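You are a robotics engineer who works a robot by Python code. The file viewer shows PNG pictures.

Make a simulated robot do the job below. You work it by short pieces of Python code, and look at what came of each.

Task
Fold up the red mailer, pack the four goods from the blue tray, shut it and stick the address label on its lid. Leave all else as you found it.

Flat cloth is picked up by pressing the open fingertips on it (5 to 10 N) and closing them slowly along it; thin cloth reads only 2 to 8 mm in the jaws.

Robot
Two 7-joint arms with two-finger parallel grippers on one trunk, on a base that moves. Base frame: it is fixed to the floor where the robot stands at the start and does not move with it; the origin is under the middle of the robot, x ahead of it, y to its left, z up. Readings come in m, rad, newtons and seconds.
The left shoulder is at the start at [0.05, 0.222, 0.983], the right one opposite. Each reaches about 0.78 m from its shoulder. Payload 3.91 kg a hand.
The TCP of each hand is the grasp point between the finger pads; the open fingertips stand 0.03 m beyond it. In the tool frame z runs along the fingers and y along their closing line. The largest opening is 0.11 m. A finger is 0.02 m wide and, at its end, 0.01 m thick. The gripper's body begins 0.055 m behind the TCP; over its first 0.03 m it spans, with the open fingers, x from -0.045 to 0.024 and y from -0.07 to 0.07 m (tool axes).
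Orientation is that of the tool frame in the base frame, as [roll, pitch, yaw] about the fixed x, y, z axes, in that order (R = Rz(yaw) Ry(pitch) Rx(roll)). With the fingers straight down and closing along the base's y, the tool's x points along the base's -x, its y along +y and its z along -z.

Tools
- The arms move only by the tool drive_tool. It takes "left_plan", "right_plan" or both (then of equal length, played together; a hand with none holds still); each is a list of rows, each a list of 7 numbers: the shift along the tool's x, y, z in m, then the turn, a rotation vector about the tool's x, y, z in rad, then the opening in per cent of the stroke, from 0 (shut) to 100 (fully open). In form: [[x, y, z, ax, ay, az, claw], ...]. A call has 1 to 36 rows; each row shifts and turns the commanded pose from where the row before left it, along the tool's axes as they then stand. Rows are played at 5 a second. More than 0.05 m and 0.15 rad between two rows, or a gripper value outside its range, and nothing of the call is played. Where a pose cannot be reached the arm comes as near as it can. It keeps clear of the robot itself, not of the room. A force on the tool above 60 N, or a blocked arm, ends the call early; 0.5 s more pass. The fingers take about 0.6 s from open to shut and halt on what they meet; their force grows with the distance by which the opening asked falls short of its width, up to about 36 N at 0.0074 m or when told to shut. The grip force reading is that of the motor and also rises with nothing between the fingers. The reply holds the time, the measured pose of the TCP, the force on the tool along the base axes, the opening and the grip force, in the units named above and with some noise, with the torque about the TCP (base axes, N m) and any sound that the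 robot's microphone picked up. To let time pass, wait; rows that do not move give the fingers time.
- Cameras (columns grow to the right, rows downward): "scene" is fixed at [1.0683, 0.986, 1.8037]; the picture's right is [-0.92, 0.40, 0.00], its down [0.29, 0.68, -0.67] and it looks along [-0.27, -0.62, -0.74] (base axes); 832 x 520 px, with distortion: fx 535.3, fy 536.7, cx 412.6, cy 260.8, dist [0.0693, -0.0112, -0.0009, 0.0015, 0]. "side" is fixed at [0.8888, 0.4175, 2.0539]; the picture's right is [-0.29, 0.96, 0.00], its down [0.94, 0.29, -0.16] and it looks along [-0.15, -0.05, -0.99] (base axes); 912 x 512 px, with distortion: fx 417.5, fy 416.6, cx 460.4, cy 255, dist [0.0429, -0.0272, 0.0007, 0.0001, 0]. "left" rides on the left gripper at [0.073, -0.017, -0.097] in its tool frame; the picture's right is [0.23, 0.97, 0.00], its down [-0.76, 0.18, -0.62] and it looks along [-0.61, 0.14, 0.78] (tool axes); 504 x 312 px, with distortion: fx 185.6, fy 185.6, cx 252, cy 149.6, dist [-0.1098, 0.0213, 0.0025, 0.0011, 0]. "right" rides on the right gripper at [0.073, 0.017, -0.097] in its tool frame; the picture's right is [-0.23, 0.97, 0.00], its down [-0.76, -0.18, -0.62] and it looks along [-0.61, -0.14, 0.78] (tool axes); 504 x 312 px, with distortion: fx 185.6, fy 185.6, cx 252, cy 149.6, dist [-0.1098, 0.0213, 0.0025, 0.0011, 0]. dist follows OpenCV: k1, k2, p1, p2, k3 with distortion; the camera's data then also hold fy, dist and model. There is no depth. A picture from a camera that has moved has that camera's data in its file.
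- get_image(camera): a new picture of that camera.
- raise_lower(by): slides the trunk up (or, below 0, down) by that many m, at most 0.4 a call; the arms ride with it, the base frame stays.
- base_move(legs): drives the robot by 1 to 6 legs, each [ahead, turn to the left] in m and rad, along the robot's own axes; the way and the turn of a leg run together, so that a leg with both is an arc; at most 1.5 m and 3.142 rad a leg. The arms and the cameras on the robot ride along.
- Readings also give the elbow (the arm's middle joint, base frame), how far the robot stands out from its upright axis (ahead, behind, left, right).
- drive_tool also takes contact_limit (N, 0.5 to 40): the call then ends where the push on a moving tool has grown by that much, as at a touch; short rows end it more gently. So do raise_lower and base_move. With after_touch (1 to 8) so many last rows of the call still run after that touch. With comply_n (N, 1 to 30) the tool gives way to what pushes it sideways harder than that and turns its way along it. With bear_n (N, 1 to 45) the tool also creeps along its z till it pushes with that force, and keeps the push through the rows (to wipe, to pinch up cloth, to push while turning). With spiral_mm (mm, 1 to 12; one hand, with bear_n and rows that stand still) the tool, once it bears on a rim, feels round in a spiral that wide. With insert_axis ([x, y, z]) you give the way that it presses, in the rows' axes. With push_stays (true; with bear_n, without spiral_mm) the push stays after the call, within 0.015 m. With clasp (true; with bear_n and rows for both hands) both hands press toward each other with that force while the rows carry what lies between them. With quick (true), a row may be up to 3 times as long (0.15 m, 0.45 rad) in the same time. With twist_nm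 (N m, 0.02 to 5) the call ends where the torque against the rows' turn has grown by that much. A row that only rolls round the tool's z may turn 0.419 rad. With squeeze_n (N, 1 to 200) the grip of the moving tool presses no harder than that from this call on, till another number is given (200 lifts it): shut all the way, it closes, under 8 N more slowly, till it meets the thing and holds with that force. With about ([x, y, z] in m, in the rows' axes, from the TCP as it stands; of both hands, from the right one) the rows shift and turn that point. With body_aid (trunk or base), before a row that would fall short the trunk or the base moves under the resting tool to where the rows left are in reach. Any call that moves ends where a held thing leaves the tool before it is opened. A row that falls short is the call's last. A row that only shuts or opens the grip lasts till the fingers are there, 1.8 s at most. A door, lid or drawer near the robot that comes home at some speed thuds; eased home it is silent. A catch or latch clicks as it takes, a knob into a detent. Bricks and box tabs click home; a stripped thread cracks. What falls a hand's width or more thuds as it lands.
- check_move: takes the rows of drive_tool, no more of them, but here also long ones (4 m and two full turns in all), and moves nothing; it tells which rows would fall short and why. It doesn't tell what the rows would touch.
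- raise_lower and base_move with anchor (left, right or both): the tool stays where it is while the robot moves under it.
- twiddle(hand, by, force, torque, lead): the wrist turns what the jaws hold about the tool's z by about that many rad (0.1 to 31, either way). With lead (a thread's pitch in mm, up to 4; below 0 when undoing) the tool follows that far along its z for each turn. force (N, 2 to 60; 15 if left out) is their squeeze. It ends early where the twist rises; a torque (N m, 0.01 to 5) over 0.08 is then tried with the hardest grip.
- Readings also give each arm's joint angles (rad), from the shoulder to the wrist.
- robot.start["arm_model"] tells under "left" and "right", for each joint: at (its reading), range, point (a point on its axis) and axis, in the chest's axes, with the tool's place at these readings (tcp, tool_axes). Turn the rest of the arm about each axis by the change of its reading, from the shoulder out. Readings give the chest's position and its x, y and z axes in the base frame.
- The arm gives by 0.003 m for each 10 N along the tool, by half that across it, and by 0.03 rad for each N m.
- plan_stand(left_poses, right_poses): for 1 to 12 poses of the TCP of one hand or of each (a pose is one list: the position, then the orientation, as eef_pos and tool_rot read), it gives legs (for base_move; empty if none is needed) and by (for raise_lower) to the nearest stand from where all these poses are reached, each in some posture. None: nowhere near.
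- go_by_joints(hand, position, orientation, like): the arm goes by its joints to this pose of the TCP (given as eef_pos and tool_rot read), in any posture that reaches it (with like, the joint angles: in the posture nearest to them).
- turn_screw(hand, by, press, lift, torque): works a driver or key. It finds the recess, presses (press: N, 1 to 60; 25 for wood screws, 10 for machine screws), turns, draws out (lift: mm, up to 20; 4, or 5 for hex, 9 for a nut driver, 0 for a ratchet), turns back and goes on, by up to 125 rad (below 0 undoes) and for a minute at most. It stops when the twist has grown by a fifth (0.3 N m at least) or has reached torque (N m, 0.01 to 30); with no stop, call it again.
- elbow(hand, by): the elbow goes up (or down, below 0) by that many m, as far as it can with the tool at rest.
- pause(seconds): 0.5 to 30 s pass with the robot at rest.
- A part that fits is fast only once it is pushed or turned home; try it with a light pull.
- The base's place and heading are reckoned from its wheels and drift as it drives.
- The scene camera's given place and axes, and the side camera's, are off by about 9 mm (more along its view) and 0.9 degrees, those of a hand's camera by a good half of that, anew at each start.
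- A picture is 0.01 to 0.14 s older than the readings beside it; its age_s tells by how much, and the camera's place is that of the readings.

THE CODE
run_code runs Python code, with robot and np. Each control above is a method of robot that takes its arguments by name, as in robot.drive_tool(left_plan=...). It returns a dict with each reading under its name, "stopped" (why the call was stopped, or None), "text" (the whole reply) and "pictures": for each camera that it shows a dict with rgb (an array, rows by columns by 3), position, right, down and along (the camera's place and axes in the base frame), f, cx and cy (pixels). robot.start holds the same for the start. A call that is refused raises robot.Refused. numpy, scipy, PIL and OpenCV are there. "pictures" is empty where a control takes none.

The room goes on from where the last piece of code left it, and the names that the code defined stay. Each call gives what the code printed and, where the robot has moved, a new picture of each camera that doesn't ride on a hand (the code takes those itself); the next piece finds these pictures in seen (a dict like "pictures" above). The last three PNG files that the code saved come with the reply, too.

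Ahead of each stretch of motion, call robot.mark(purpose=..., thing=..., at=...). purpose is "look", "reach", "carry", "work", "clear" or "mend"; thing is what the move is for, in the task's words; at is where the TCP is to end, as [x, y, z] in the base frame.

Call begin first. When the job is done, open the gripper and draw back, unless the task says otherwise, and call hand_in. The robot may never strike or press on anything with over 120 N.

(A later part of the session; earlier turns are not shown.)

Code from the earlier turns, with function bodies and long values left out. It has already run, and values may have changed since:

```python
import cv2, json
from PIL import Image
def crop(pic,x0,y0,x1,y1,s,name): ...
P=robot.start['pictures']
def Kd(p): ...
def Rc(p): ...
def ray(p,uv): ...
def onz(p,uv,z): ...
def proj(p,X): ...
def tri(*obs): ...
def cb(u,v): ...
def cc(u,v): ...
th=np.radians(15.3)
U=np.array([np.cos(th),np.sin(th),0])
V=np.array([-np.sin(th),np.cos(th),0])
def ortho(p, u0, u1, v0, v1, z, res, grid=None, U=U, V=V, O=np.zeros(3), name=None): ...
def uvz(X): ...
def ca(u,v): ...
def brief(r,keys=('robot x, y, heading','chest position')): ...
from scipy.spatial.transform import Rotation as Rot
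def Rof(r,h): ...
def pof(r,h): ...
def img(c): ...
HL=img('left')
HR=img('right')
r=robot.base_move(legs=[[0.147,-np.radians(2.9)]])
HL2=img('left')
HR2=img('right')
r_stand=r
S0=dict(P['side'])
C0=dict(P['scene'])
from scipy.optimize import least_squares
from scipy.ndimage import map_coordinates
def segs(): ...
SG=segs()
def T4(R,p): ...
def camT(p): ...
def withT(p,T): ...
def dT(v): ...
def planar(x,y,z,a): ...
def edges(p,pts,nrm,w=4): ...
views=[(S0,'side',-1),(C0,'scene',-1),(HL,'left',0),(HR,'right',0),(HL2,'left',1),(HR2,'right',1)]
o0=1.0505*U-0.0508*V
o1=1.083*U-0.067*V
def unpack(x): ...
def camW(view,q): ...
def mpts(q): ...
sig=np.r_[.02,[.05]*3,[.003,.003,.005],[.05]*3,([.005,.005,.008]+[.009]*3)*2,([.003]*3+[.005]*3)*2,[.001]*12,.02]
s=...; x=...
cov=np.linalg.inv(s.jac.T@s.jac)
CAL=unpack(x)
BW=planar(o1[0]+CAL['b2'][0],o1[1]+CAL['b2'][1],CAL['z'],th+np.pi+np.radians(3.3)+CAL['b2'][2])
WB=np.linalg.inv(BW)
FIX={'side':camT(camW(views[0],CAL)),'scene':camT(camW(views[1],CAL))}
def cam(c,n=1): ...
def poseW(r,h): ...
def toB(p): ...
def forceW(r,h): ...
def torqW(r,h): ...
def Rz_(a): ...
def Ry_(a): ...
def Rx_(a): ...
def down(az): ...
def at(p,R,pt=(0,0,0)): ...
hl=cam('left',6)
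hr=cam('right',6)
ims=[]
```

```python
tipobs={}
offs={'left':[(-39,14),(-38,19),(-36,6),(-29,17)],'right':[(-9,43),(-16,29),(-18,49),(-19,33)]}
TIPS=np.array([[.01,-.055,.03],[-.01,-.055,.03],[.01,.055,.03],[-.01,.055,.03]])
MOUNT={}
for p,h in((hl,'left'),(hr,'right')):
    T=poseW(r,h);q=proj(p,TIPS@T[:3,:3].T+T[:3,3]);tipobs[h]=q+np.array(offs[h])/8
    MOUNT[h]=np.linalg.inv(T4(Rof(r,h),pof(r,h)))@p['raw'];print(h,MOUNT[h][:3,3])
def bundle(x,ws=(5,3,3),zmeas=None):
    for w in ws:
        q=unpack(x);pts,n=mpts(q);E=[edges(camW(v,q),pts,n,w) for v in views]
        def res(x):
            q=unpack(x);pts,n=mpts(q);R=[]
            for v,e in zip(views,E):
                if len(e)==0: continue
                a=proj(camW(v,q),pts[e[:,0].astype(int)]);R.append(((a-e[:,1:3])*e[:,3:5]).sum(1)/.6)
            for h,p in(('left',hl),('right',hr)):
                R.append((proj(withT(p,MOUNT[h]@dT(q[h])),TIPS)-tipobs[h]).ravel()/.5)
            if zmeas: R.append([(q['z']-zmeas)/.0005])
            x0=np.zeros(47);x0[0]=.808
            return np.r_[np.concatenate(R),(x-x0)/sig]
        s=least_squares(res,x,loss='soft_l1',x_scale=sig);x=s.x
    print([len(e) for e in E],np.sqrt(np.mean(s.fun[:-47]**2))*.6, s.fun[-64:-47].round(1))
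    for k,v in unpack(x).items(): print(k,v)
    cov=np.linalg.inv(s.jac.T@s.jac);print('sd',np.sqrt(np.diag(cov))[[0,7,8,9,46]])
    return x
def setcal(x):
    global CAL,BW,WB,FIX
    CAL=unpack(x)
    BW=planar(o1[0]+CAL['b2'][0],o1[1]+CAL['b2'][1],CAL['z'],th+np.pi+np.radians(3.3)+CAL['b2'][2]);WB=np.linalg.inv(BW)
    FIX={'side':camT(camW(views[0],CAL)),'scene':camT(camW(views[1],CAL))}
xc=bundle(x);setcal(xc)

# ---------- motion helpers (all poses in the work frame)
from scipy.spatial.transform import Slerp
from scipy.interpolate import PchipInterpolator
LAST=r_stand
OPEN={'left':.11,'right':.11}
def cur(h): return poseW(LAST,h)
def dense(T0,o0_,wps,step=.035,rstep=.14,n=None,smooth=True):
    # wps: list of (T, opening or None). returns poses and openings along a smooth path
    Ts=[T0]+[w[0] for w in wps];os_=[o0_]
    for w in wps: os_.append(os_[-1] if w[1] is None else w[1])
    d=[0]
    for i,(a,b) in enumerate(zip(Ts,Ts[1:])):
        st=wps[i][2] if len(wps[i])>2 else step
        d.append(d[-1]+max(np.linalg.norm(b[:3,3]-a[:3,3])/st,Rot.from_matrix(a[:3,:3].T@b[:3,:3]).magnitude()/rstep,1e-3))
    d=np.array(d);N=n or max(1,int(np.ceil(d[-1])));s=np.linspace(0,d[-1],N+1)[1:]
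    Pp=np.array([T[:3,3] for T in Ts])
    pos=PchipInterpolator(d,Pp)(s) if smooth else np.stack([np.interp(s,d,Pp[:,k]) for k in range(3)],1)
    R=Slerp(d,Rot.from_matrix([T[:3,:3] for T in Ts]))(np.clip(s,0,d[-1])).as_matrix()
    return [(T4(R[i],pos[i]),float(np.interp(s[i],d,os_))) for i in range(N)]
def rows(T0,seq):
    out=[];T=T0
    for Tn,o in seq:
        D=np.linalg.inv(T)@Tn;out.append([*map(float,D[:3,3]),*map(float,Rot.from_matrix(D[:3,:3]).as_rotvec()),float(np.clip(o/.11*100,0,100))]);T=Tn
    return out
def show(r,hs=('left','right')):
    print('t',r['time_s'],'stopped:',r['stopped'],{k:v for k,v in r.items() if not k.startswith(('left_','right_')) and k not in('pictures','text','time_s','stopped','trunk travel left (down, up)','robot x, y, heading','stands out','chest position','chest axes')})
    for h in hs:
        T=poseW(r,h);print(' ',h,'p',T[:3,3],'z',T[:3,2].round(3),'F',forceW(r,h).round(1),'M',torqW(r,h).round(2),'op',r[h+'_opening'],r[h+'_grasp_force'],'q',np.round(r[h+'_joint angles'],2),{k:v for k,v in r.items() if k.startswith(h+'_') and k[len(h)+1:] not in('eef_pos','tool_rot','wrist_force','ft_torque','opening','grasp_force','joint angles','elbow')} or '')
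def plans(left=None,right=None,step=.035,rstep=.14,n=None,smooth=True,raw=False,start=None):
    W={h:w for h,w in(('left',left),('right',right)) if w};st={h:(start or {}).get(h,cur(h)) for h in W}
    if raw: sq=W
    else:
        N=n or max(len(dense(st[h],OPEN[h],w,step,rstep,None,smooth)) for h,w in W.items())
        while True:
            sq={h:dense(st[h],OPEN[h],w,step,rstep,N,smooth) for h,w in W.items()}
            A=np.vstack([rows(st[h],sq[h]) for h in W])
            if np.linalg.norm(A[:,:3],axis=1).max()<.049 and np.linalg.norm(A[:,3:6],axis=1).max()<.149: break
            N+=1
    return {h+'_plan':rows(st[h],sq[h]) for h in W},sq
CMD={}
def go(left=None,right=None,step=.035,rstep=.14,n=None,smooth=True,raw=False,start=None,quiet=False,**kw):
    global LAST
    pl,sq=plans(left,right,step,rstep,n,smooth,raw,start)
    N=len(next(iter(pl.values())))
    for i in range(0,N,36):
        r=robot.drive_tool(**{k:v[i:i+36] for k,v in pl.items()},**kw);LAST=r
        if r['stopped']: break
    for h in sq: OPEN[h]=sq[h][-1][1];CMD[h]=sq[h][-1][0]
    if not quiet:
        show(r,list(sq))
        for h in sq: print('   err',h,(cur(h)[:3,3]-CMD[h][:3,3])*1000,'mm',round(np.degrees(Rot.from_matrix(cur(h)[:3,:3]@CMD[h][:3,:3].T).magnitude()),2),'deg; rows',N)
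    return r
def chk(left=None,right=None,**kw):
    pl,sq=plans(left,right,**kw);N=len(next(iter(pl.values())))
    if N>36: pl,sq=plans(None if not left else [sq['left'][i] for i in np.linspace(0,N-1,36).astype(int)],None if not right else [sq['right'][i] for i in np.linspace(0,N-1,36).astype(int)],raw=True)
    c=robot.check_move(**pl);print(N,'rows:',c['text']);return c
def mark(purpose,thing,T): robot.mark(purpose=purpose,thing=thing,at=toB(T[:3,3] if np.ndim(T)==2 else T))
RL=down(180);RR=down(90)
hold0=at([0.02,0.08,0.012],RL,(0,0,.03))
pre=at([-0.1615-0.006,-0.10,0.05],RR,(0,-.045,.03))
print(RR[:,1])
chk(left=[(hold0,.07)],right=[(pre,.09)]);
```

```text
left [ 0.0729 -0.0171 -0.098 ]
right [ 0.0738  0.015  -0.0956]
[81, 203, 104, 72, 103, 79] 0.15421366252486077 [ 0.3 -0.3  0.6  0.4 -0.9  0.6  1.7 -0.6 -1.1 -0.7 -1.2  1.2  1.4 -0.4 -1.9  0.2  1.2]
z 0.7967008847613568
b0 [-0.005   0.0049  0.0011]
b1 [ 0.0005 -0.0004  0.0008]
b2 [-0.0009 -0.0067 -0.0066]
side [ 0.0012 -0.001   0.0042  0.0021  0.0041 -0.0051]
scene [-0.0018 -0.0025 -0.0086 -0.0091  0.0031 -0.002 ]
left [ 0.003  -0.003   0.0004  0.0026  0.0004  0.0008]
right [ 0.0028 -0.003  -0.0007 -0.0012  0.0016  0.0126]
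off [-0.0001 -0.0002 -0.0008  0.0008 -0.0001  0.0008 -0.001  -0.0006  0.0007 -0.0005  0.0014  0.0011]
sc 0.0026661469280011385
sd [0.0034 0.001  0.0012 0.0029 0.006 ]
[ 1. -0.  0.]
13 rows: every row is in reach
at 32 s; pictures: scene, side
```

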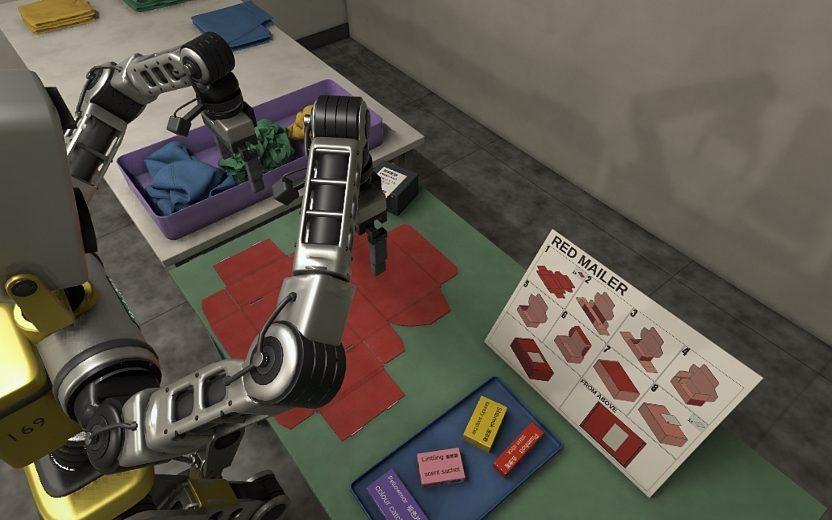

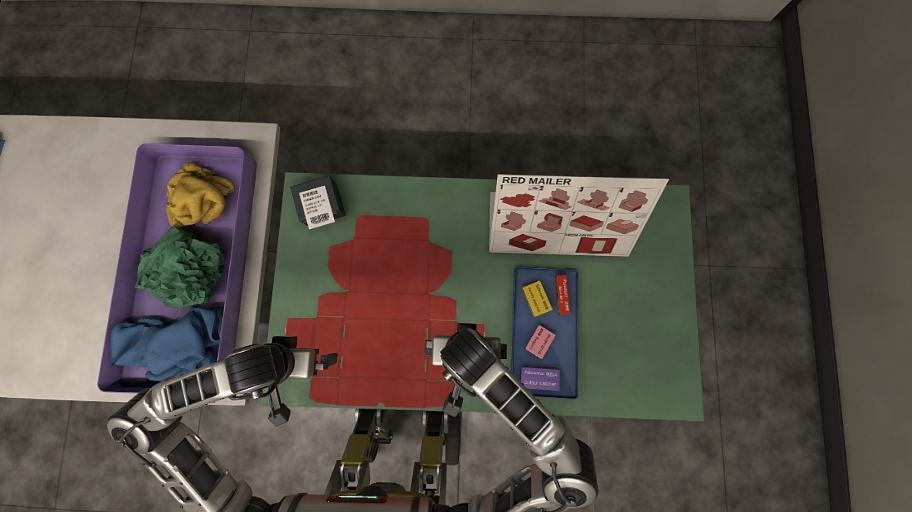

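```python
RF=Ry_(-4)@down(90);print(RF[:,2])
PT=(0,-.045,.03)   # near finger's pad tip at 0.09 opening
hold0=at([0.02,0.08,0.02],RL,(0,0,.03))
pre=at([-0.1655,-0.10,0.03],RF,PT)
mark('reach','red mailer',pre)
r=go(left=[(hold0,.07)],right=[(pre,.09)],step=.04)
HL3=img('left');HR3=img('right')
im=np.vstack([HL3['rgb'],HR3['rgb']]);Image.fromarray(im).resize((1008,1248),Image.BICUBIC).save('b.png')
```

```text
[ 0.0698  0.     -0.9976]
t 34.9 stopped: None {"left joints allow a turn about the tool's z of": [1.047, -4.887], "right joints allow a turn about the tool's z of": [2.618, -3.665]}
  left p [0.019  0.0802 0.0482] z [ 0.002  0.001 -1.   ] F [-0.1 -0.1  0.3] M [0.   0.   0.01] op 0.0703 0.1 q [ 1.59  0.54 -1.91  1.84 -1.65  1.25 -1.84] 
  right p [-0.1209 -0.0956  0.0633] z [ 0.074  0.006 -0.997] F [-0.3  0.2 -0.3] M [0.03 0.01 0.01] op 0.0904 0.0 q [ 2.    0.24 -2.3   2.35 -1.77  0.88  0.49] 
   err left [-0.9871  0.1955 -1.8009] mm 0.13 deg; rows 12
   err right [1.8421 4.4161 0.2332] mm 0.43 deg; rows 12
at 35 s; pictures: scene, side, b.png
```

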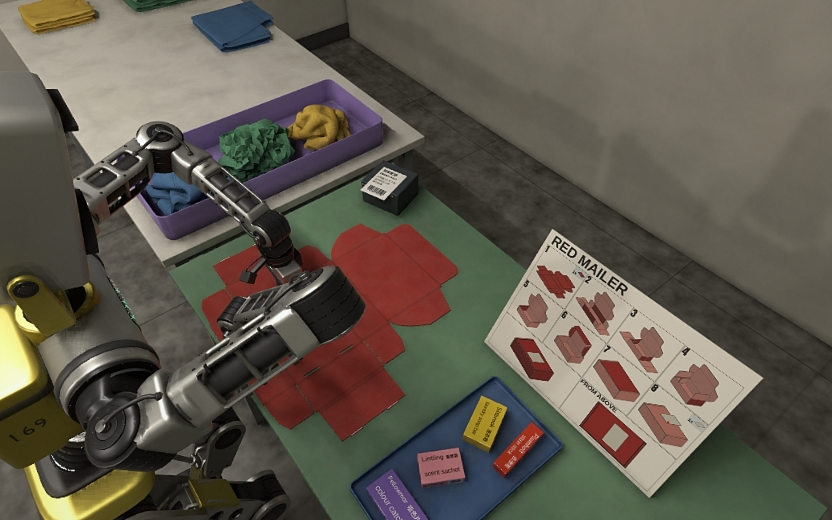

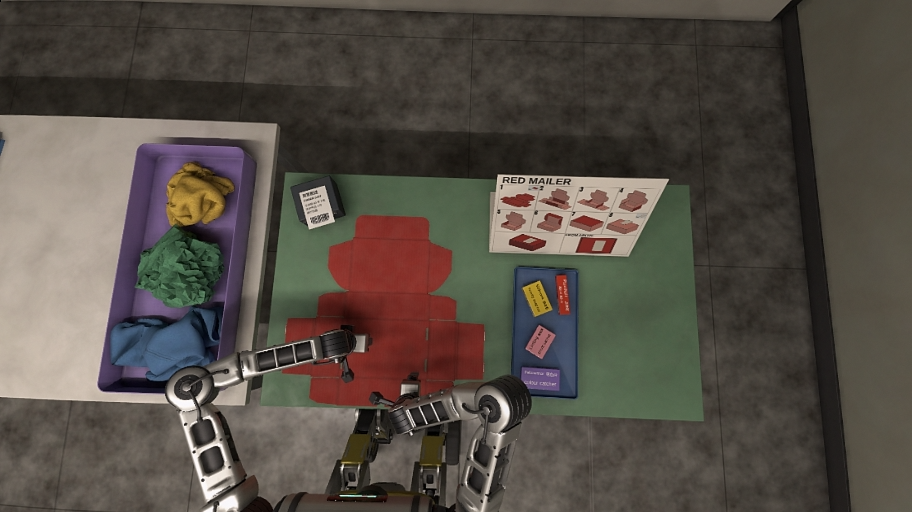

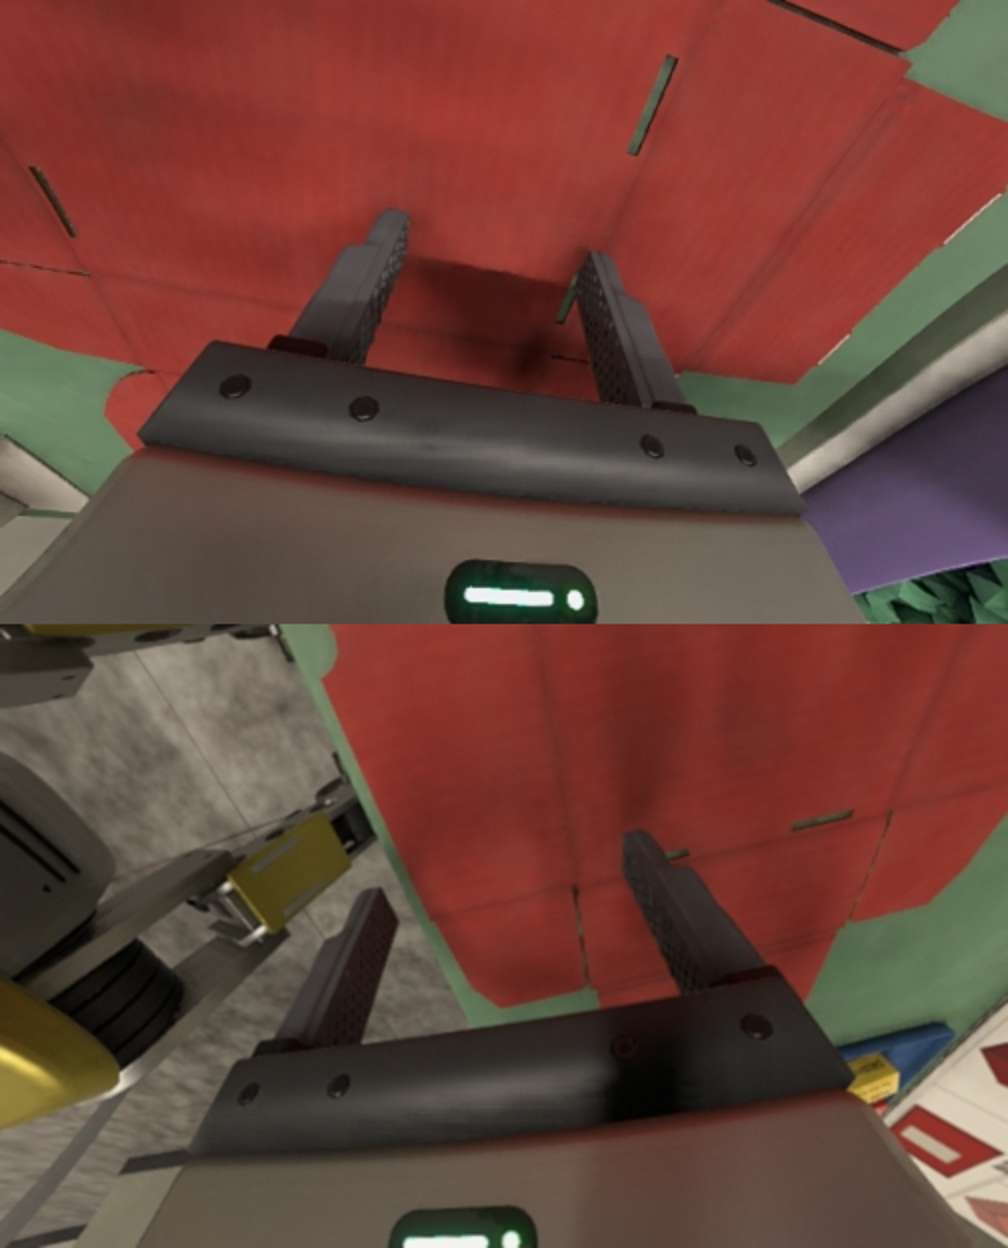

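```python
def avgT(Ts): return T4(Rot.from_matrix([T[:3,:3] for T in Ts]).mean().as_matrix(),np.mean([T[:3,3] for T in Ts],0))
for h in('left','right'):
    ps=[img(h) for _ in range(10)];Ts=[camT(p) for p in ps];A=avgT(Ts)
    print(h,np.std([T[:3,3] for T in Ts],0)*1000,np.std([Rot.from_matrix(T[:3,:3]@A[:3,:3].T).as_rotvec() for T in Ts],0)*1000)
    M=np.linalg.inv(T4(Rof(r,h),pof(r,h)))@A;print(M,MOUNT[h])
    print((np.linalg.inv(T4(Rof(r,h),pof(r,h)))@camT(r['pictures'][h]))[:3,3] if h in r['pictures'] else list(r['pictures']))
print(r['chest position'],r_stand['chest position'],r['robot x, y, heading'])
```

```text
left [0. 0. 0.] [0. 0. 0.]
[[ 0.2271 -0.7611 -0.6076  0.072 ]
 [ 0.9739  0.177   0.1424 -0.0183]
 [-0.0008 -0.6241  0.7814 -0.097 ]
 [ 0.      0.      0.      1.    ]] [[ 0.2291 -0.7599 -0.6083  0.0729]
 [ 0.9734  0.1806  0.141  -0.0171]
 [ 0.0028 -0.6244  0.7811 -0.098 ]
 [ 0.      0.      0.      1.    ]]
[]
right [0. 0. 0.] [0. 0. 0.]
[[-0.2281 -0.7595 -0.6092  0.0719]
 [ 0.9736 -0.1781 -0.1425  0.0176]
 [-0.0003 -0.6257  0.7801 -0.0954]
 [ 0.      0.      0.      1.    ]] [[-0.2265 -0.7604 -0.6087  0.0738]
 [ 0.974  -0.1776 -0.1405  0.015 ]
 [-0.0013 -0.6247  0.7809 -0.0956]
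 [ 0.      0.      0.      1.    ]]
[]
[1.4211, 0.359, 1.1305] [1.4195, 0.3573, 1.132] [1.4216, 0.3582, -2.814]
at 35 s; pictures: none, as the robot has not moved
```

```python
MN={}
for h,sy in(('left',-1),('right',1)):
    Rm=np.array([[-sy*.2297,-.7607,-.6071],[.9733,-sy*.1795,-sy*.1433],[0,-.6237,.7817]]);u_,_,vt=np.linalg.svd(Rm)
    MN[h]=T4(u_@vt,[.073,sy*.0172,-.097])
def camtcp(h): return WB@camT(img(h))@np.linalg.inv(MN[h])
for h in MN: print(h,camtcp(h)[:3,3],cur(h)[:3,3],camtcp(h)[:3,2])
T=at([0.02,0.08,-0.008],RL,(0,0,.03))
mark('work','red mailer',at([0.02,0.08,0],RL,(0,0,.03)))
r=go(left=[(T,None)],step=.004,contact_limit=3)
for h in MN: print(h,camtcp(h)[:3,3],cur(h)[:3,3],camtcp(h)[:3,2])
r=robot.drive_tool(left_plan=[[0,0,0,0,0,0,OPEN['left']/.0011]]*6,bear_n=20,push_stays=True);LAST=r;show(r)
for h in MN: print(h,camtcp(h)[:3,3],cur(h)[:3,3],camtcp(h)[:3,2])
```

```text
left [0.0201 0.079  0.0482] [0.019  0.0802 0.0482] [ 0.0023  0.0015 -1.    ]
right [-0.1202 -0.0969  0.0619] [-0.1209 -0.0956  0.0633] [ 0.0733  0.0034 -0.9973]
t 36.5 stopped: stopped in row 6 (left hand): the force on the tool changed by as much as was asked; the commanded pose now lies on the row's line, as far along as the tool got {"left joints allow a turn about the tool's z of": [1.047, -4.887], 'stopped in row 6 (left hand)': "the force on the tool changed by as much as was asked; the commanded pose now lies on the row's line, as far along as the tool got"}
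  left p [0.0203 0.0788 0.0365] z [ 0.002  0.001 -1.   ] F [-0.4  0.4 -0.2] M [ 0.02 -0.02  0.  ] op 0.0704 0.0 q [ 1.57  0.53 -1.92  1.82 -1.67  1.23 -1.84] 
   err left [ 0.3462 -1.1909 14.4991] mm 0.13 deg; rows 7
left [0.0203 0.0787 0.0358] [0.0203 0.0788 0.0365] [ 0.0011  0.0009 -1.    ]
right [-0.1202 -0.0953  0.0626] [-0.1201 -0.0965  0.0626] [ 0.0733  0.0035 -0.9973]
t 37.8 stopped: None {"left joints allow a turn about the tool's z of": [1.047, -4.887]}
  left p [0.0192 0.0786 0.0354] z [ 0.004 -0.001 -1.   ] F [-1.8  4.9 20.5] M [ 0.03  0.14 -0.03] op 0.0701 0.1 q [ 1.56  0.52 -1.92  1.82 -1.67  1.23 -1.84] {'left_mean force': [3.55, -3.13, 17.24], 'left_still pressing with': 20}
  right p [-0.1207 -0.0956  0.063 ] z [ 0.076  0.003 -0.997] F [ 0.2  0.3 -0.3] M [-0.    0.02 -0.04] op 0.0901 0.0 q [ 2.    0.24 -2.29  2.35 -1.77  0.88  0.49] {'right_mean force': [0.1, 0.15, 0.17]}
left [0.0197 0.0782 0.0363] [0.0192 0.0786 0.0354] [ 0.0039 -0.0013 -1.    ]
right [-0.1218 -0.0958  0.0633] [-0.1207 -0.0956  0.063 ] [ 0.0745  0.0043 -0.9972]
at 38 s; pictures: scene, side
```

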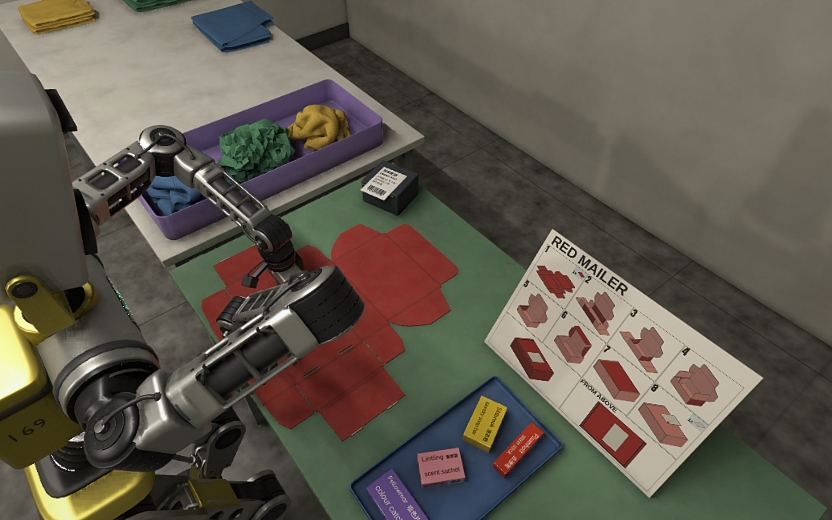

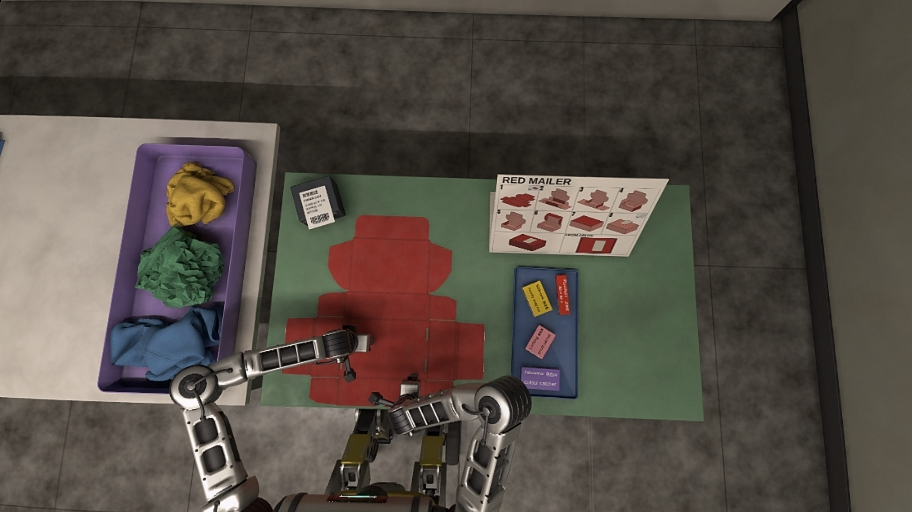

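```python
views+= [(HL3,'left',1),(HR3,'right',1)]
xc[0]=.8027
xc=bundle(xc,ws=(8,6,4,3),zmeas=.8027);setcal(xc)
def est(h):
    return avgT([cur(h),camtcp(h)])
EX=np.array([1.,0,0]);EY=np.array([0,1.,0])
def top(p,x0,x1,y0,y1,z=0,res=.0005,grid=.02,name=None):
    # top view: X up the page, Y to the left; labels are -X down, -Y across
    return ortho(p,-x1,-x0,-y1,-y0,z,res,grid,U=-EX,V=-EY,name=name)
a=top(cam('right',4),-.2,.0,-.22,.04,0,.0003);b=top(cam('left',4),-.1,.1,.04,.3,0,.0003)
Image.fromarray(np.vstack([a[:660,:860],b[:660,:860]])).save('a.png');print(est('right'),est('left'))
```

```text
[83, 203, 103, 79, 102, 88, 29, 34] 0.21685846488813829 [ 2.  -0.6  2.3 -2.5 -0.2  1.2 -1.3 -1.9 -1.3 -1.3  0.7  1.4  0.7 -1.2  0.9  1.9 -4.3]
z 0.8005413804721367
b0 [-0.0053  0.0076  0.0011]
b1 [ 0.0012 -0.0012 -0.0003]
b2 [-0.0021 -0.0049 -0.0021]
side [ 0.0013 -0.0009  0.0046  0.0015  0.0054 -0.0055]
scene [-0.0019 -0.0027 -0.0084 -0.0091  0.0034 -0.0023]
left [ 0.0031 -0.0026 -0.0011  0.0014 -0.0008 -0.0036]
right [ 0.0025 -0.0038 -0.0001 -0.0057  0.0038  0.0099]
off [-0.0001 -0.0002 -0.0007  0.0009 -0.0002  0.0008 -0.0009 -0.0007  0.0005 -0.0005  0.0014  0.0012]
sc -0.0013043443555226296
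sd [0.0006 0.0006 0.0005 0.0025 0.0021]
[[ 0.0034  0.9972  0.075  -0.1222]
 [ 1.     -0.0036  0.0033 -0.0931]
 [ 0.0035  0.075  -0.9972  0.0593]
 [ 0.      0.      0.      1.    ]] [[-1.      0.0042  0.0039  0.0193]
 [ 0.0042  1.     -0.001   0.0804]
 [-0.0039 -0.0009 -1.      0.032 ]
 [ 0.      0.      0.      1.    ]]
at 38 s; pictures: a.png
```

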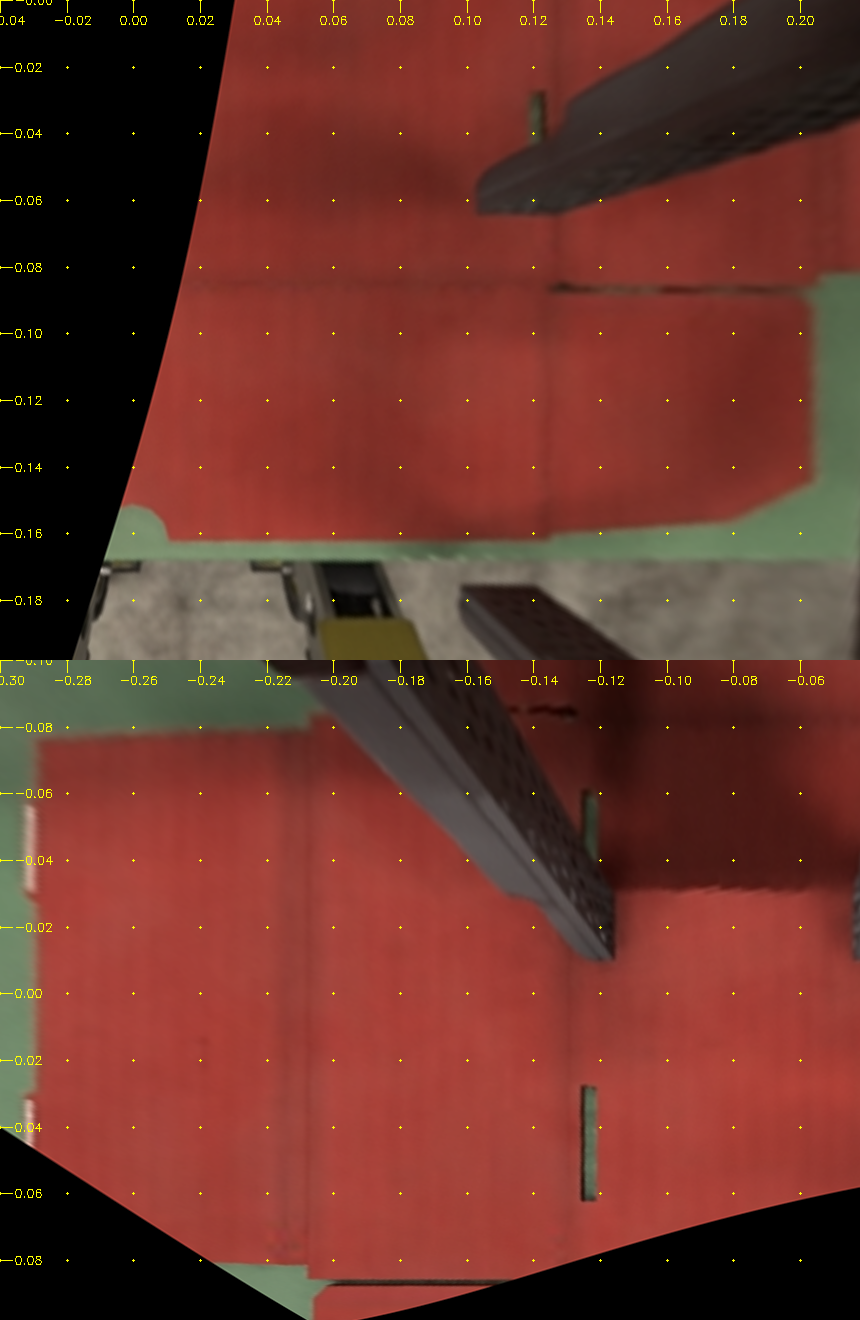

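```python
def tipof(h,pt): T=est(h);return T[:3,3]+T[:3,:3]@np.array(pt)
mark('reach','red mailer front wall',at([-0.162,-0.095,0],RF,PT))
st={'right':est('right')}
r=go(right=[(at([-0.1648,-0.095,0.006],RF,PT),None)],start=st,quiet=True)
r=go(right=[(at([-0.1648,-0.095,-0.004],RF,PT),None)],start={'right':CMD['right']},step=.002,contact_limit=2)
t0=tipof('right',PT);print('tip',t0)
crop(cam('right',3),130,60,330,220,5,'a.png')
```

```text
t 40.6 stopped: stopped in row 5 (right hand): the force on the tool changed by as much as was asked; the commanded pose now lies on the row's line, as far along as the tool got {"right joints allow a turn about the tool's z of": [2.967, -3.665], 'stopped in row 5 (right hand)': "the force on the tool changed by as much as was asked; the commanded pose now lies on the row's line, as far along as the tool got"}
  right p [-0.1201 -0.0934  0.0333] z [ 0.071 -0.003 -0.998] F [ 0.2 -0.5 -0.3] M [0.01 0.03 0.01] op 0.0901 0.1 q [ 1.89  0.25 -2.3   2.31 -1.86  0.92  0.5 ] 
   err right [1.9051 1.6067 4.1927] mm 0.43 deg; rows 5
tip [-0.1633 -0.0944  0.0004]
at 41 s; pictures: scene, side, a.png
```

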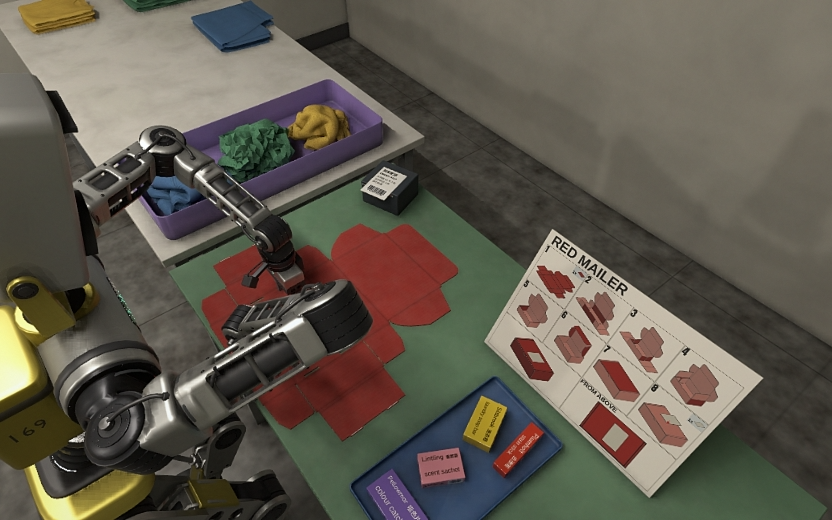

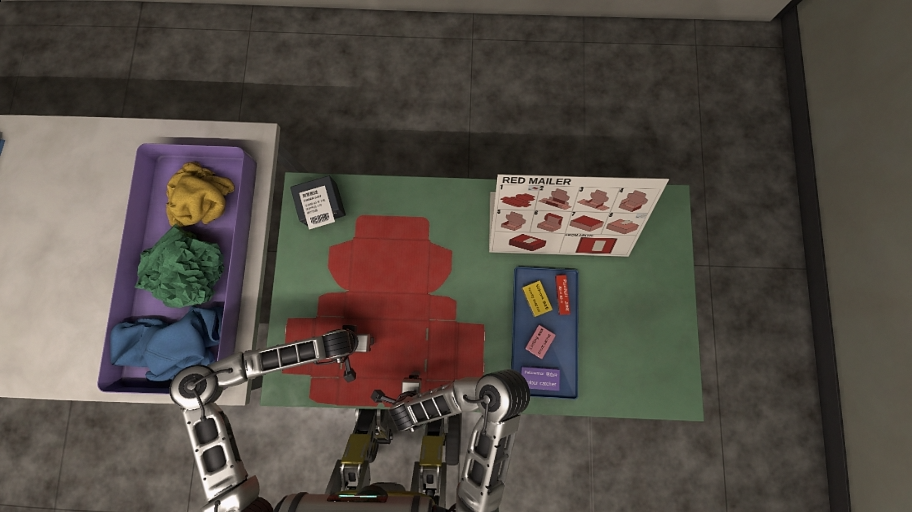

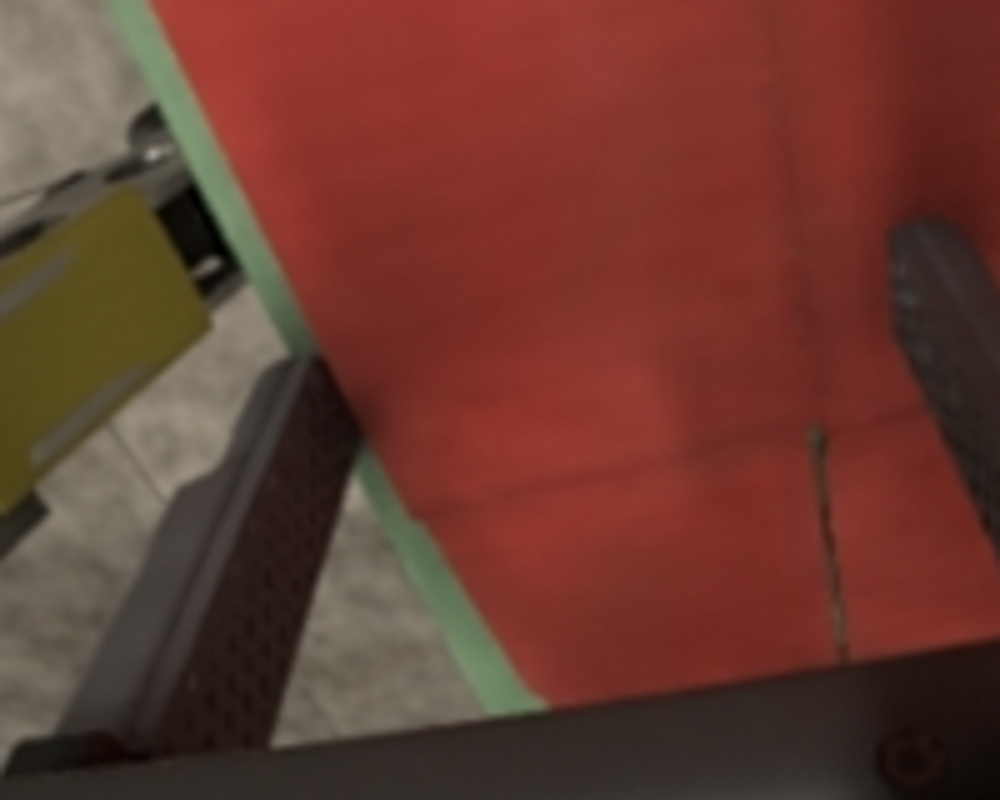

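```python
mark('work','red mailer front wall',at([-0.05,-0.095,0.045],RF,PT))
A0=at([-0.1628,-0.0944,0.0004],RF,PT)
def still(h,T,o,n): return [(T,o)]*n
A1=at([-0.1598,-0.0944,0.0004],RF,PT)
r=go(right=[(at([-0.1613,-0.0944,0.0004],RF,PT),.09),(A1,.09)],raw=True,start={'right':A0})
print(tipof('right',PT));show(r,['left'])
```

```text
t 41.2 stopped: None {"right joints allow a turn about the tool's z of": [3.142, -3.665]}
  right p [-0.1191 -0.095   0.0353] z [ 0.066 -0.003 -0.998] F [-2.6 -0.4  1.2] M [0.01 0.12 0.02] op 0.0905 0.9 q [ 1.89  0.26 -2.3   2.31 -1.85  0.92  0.49] 
   err right [-2.1475 -0.5752  1.7927] mm 0.4 deg; rows 2
[-0.1628 -0.0953  0.0016]
t 41.2 stopped: None {"right joints allow a turn about the tool's z of": [3.142, -3.665]}
  left p [0.019  0.0805 0.0316] z [ 0.004 -0.001 -1.   ] F [-2.7  4.9 19.4] M [ 0.01  0.13 -0.02] op 0.0701 0.1 q [ 1.56  0.53 -1.92  1.82 -1.67  1.23 -1.84] {'left_still pressing with': 20}
at 41 s; pictures: scene, side
```

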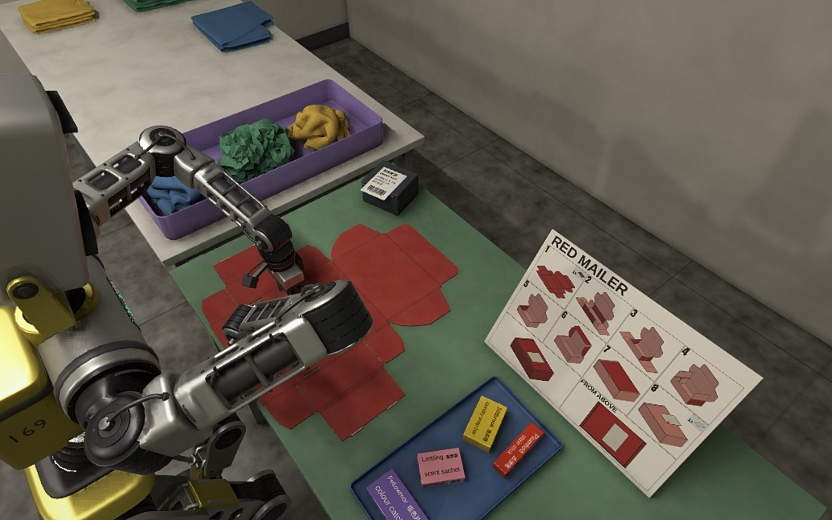

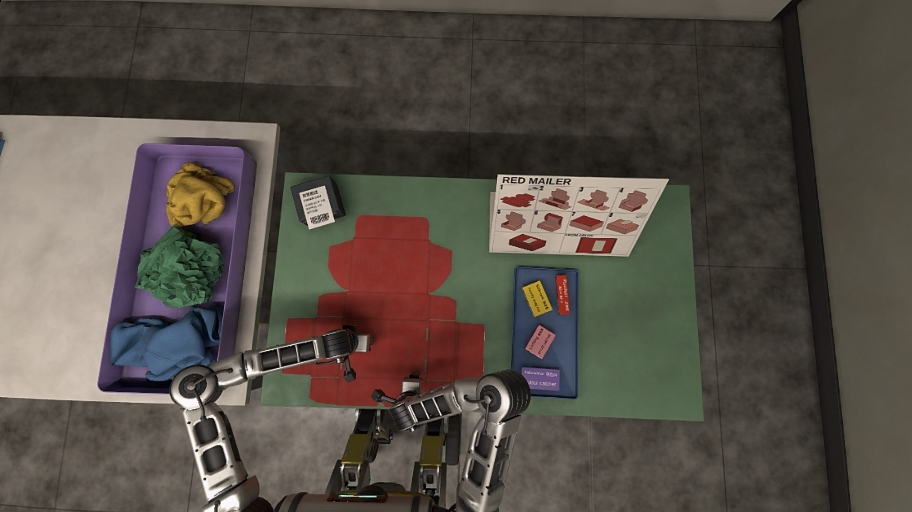

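```python
def fw(a,rad,dz=0): a=np.radians(a);return at([-0.085-rad*np.cos(a),-0.0944,0.0004+rad*np.sin(a)+dz],RF,PT)
seq=[(fw(0,.0733),.09)]+[(fw(a,.0730),.09) for a in(3,8,14,20,27,34,40,40,40,40)]
r=go(right=seq,raw=True,start={'right':CMD['right']})
def hands(name='a.png',s=1.5,which=('left','right')):
    global HP
    HP={h:cam(h,2) for h in which};im=np.hstack([HP[h]['rgb'] for h in which]);Image.fromarray(im).resize((int(im.shape[1]*s),int(im.shape[0]*s)),Image.BICUBIC).save(name)
hands()
```

```text
t 43.4 stopped: None {"right joints allow a turn about the tool's z of": [2.618, -3.316]}
  right p [-0.0994 -0.0949  0.0815] z [ 0.07   0.002 -0.998] F [ 0.2  0.3 -0.8] M [-0.01  0.   -0.02] op 0.0902 0.0 q [ 2.02  0.34 -2.22  2.3  -1.63  0.96  0.3 ] {'right_mean force': [-0.05, 0.07, 0.18]}
   err right [-1.2936 -0.5278  1.0692] mm 0.3 deg; rows 11
at 43 s; pictures: scene, side, a.png
```

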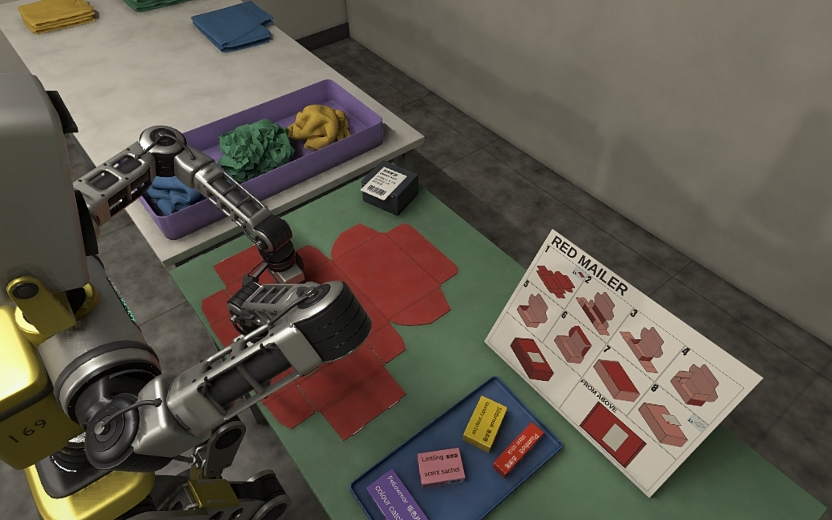

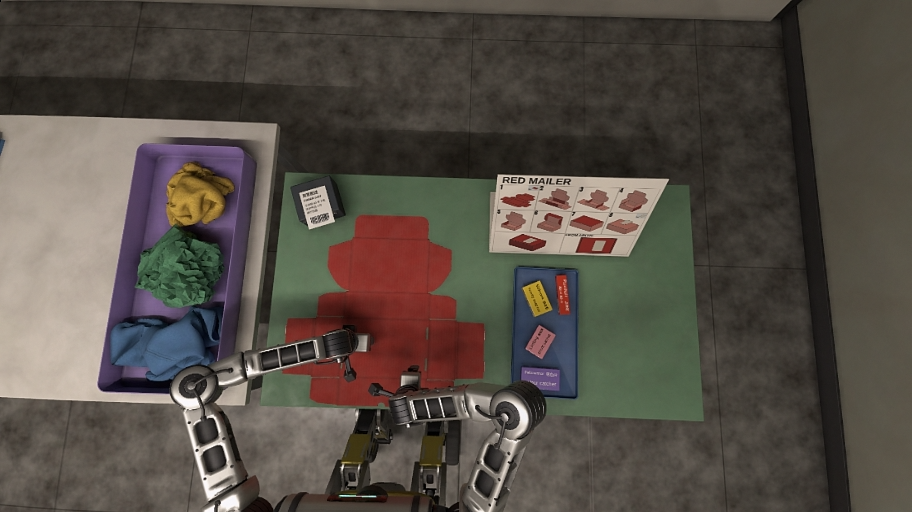

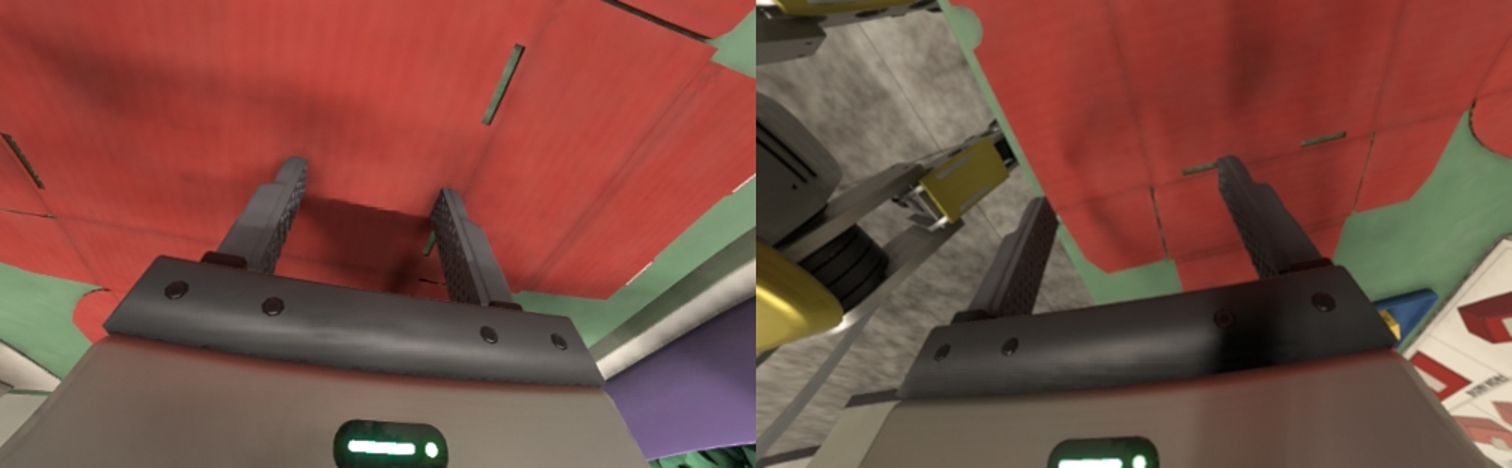

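```python
a=top(cam('right',6),-.2,.0,-.22,.04,0.001,.0003);b=top(cam('left',6),-.1,.1,.04,.3,0.001,.0003)
Image.fromarray(np.vstack([a[:660,:860],b[:660,:860]])).save('a.png');print(est('right'),est('left'))
crop(cam('left',8),270,0,490,100,6,'b.png')
```

```text
[[ 0.004   0.9975  0.0702 -0.0992]
 [ 1.     -0.0042  0.0021 -0.0957]
 [ 0.0024  0.0702 -0.9975  0.0819]
 [ 0.      0.      0.      1.    ]] [[-1.      0.0029  0.0058  0.0207]
 [ 0.0029  1.     -0.0003  0.0785]
 [-0.0058 -0.0002 -1.      0.0322]
 [ 0.      0.      0.      1.    ]]
at 43 s; pictures: a.png, b.png
```

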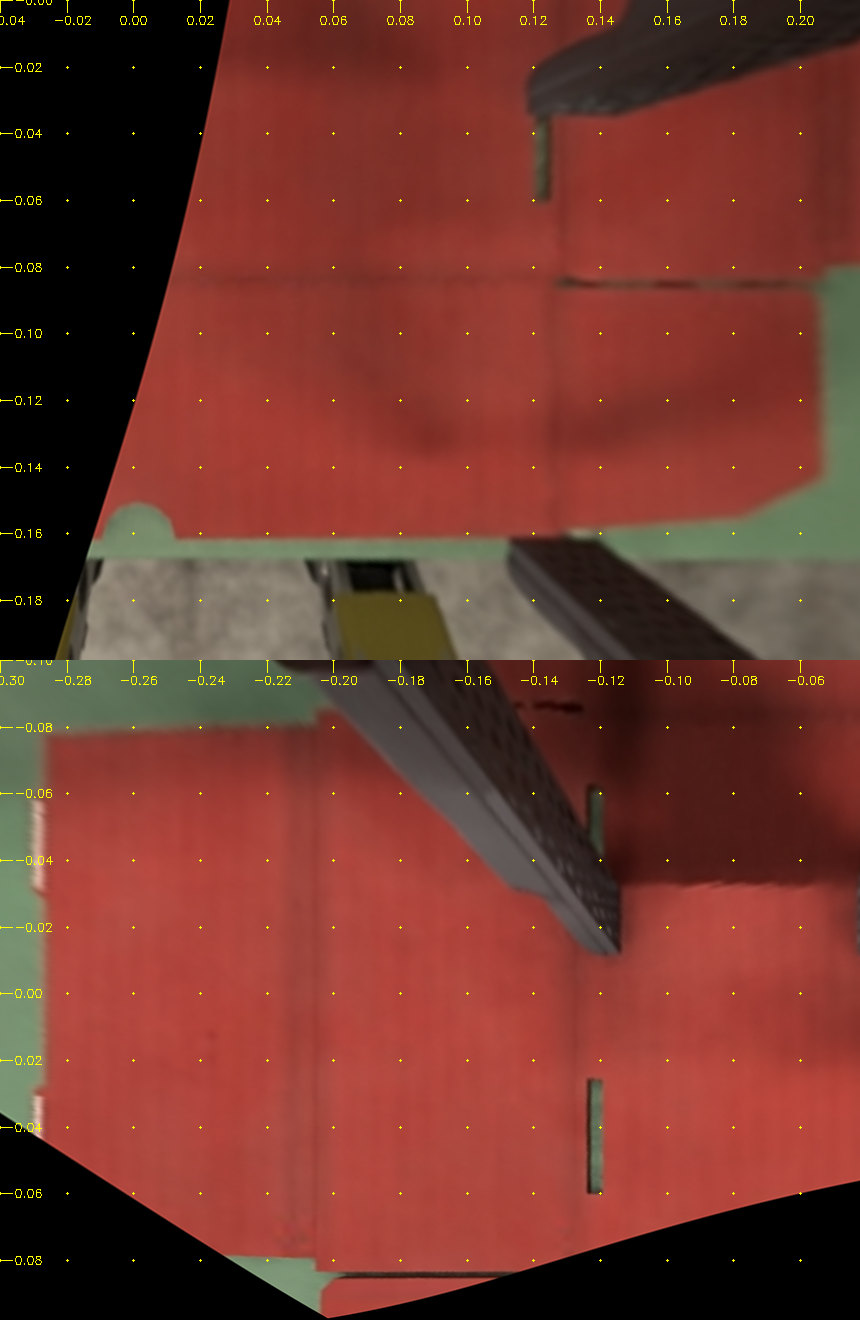

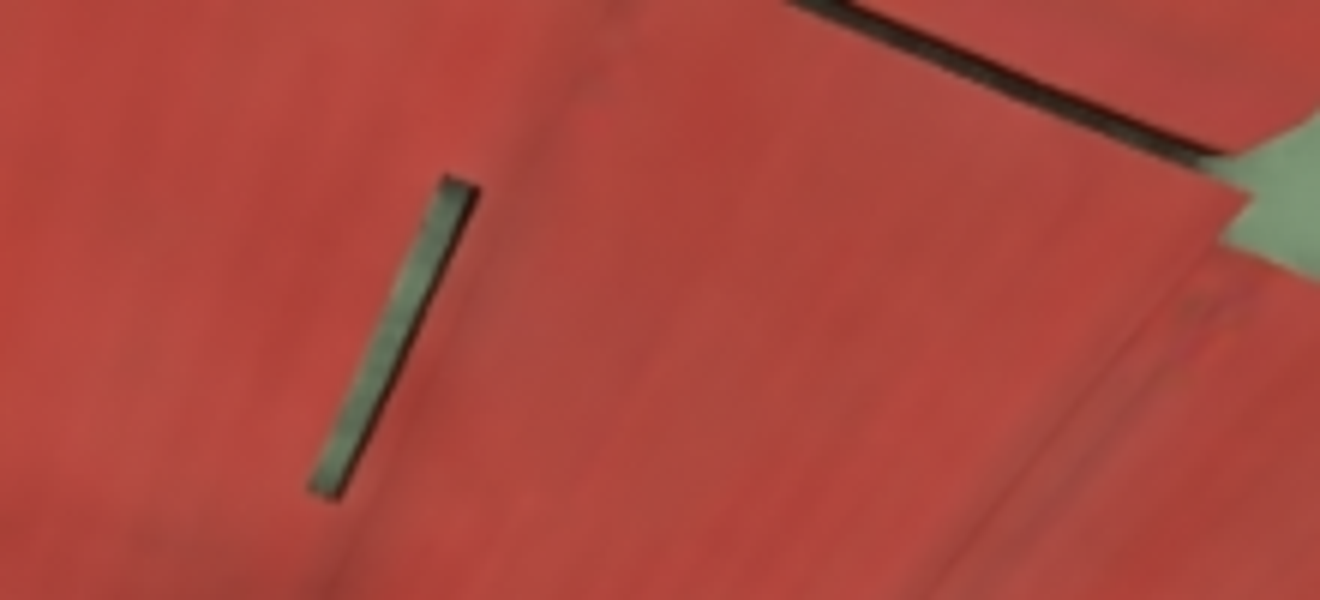

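```python
RF=Ry_(-11)@down(90);PT=(0,-.055,.03-.014)   # point on the near pad, 14 mm from its tip
XF=-0.085-0.016
def fw(a,rad,dz=0): a=np.radians(a);return at([XF-rad*np.cos(a),-0.095,0.001+rad*np.sin(a)+dz],RF,PT)
w=[(fw(0,.084,.03),.11),(fw(0,.083),.11),(fw(0,.072),.11)]+[(fw(a,.072),.11) for a in(15,30,45,60,75,90)]
chk(right=w,step=.02)
for T,_ in w[:3]: print(T[:3,3],(T@np.array([0,.055,.03,1]))[:3],(T@np.array([0,-.055,.03,1]))[:3],(T@np.array([0,0,-.19,1]))[:3])
```

```text
10 rows: every row is in reach
[-0.1341 -0.095   0.0572] [-0.0743 -0.095   0.0382] [-0.1823 -0.095   0.0173] [-0.1703 -0.095   0.2437]
[-0.1331 -0.095   0.0272] [-0.0733 -0.095   0.0082] [-0.1813 -0.095  -0.0127] [-0.1693 -0.095   0.2137]
[-0.1221 -0.095   0.0272] [-0.0623 -0.095   0.0082] [-0.1703 -0.095  -0.0127] [-0.1583 -0.095   0.2137]
at 43 s; pictures: scene, side
```

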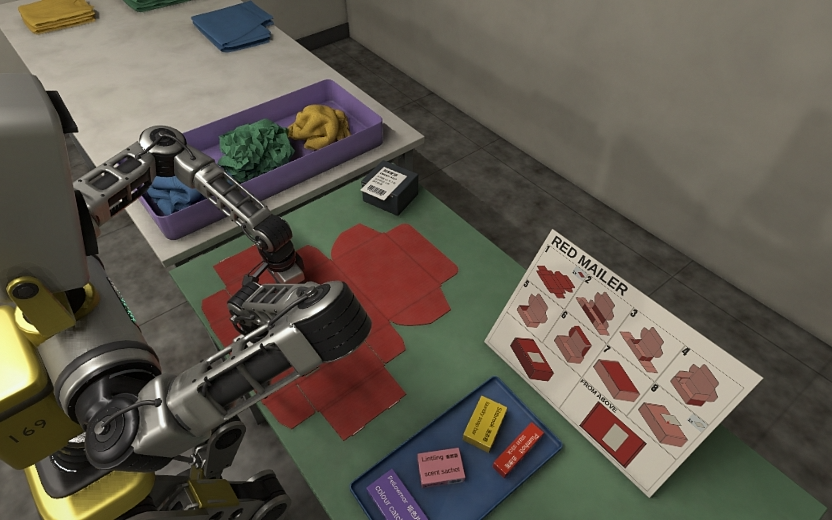

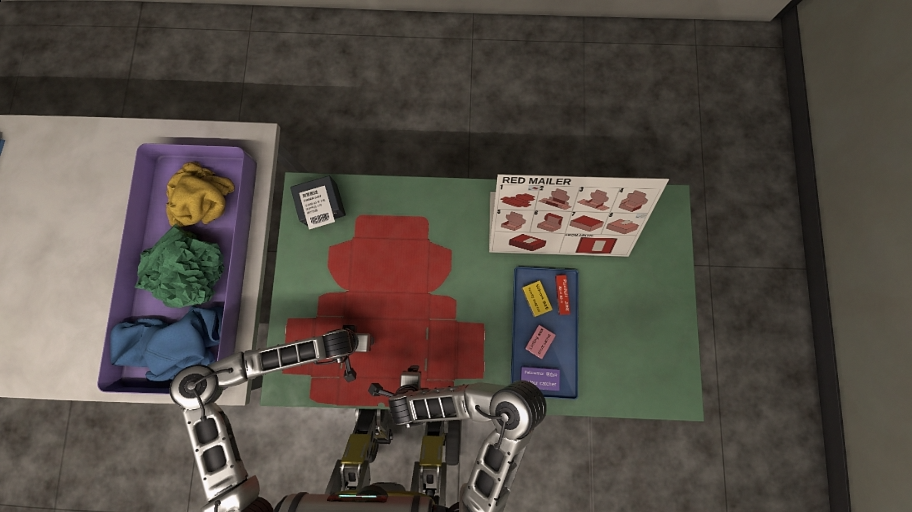

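```python
T0=at([0.02,0.08,0.002],RL,(0,0,.03));T1=at([0.003,0.08,0.002],RL,(0,0,.03))
mark('work','red mailer',T1)
r=go(left=[(T1,None)],start={'left':T0},n=4,bear_n=18,push_stays=True)
a=top(cam('right',4),-.2,.0,-.22,.04,0.002,.0004,name='a.png')
```

```text
t 44.7 stopped: None {"left joints allow a turn about the tool's z of": [1.222, -4.887]}
  left p [0.0058 0.0787 0.0324] z [ 0.016  0.002 -1.   ] F [ 5.8  1.1 16.3] M [ 0.1  -0.    0.03] op 0.0705 0.1 q [ 1.57  0.54 -1.92  1.88 -1.7   1.23 -1.78] {'left_still pressing with': 18}
   err left [ 2.8366 -1.34    0.3586] mm 0.92 deg; rows 4
at 45 s; pictures: scene, side, a.png
```

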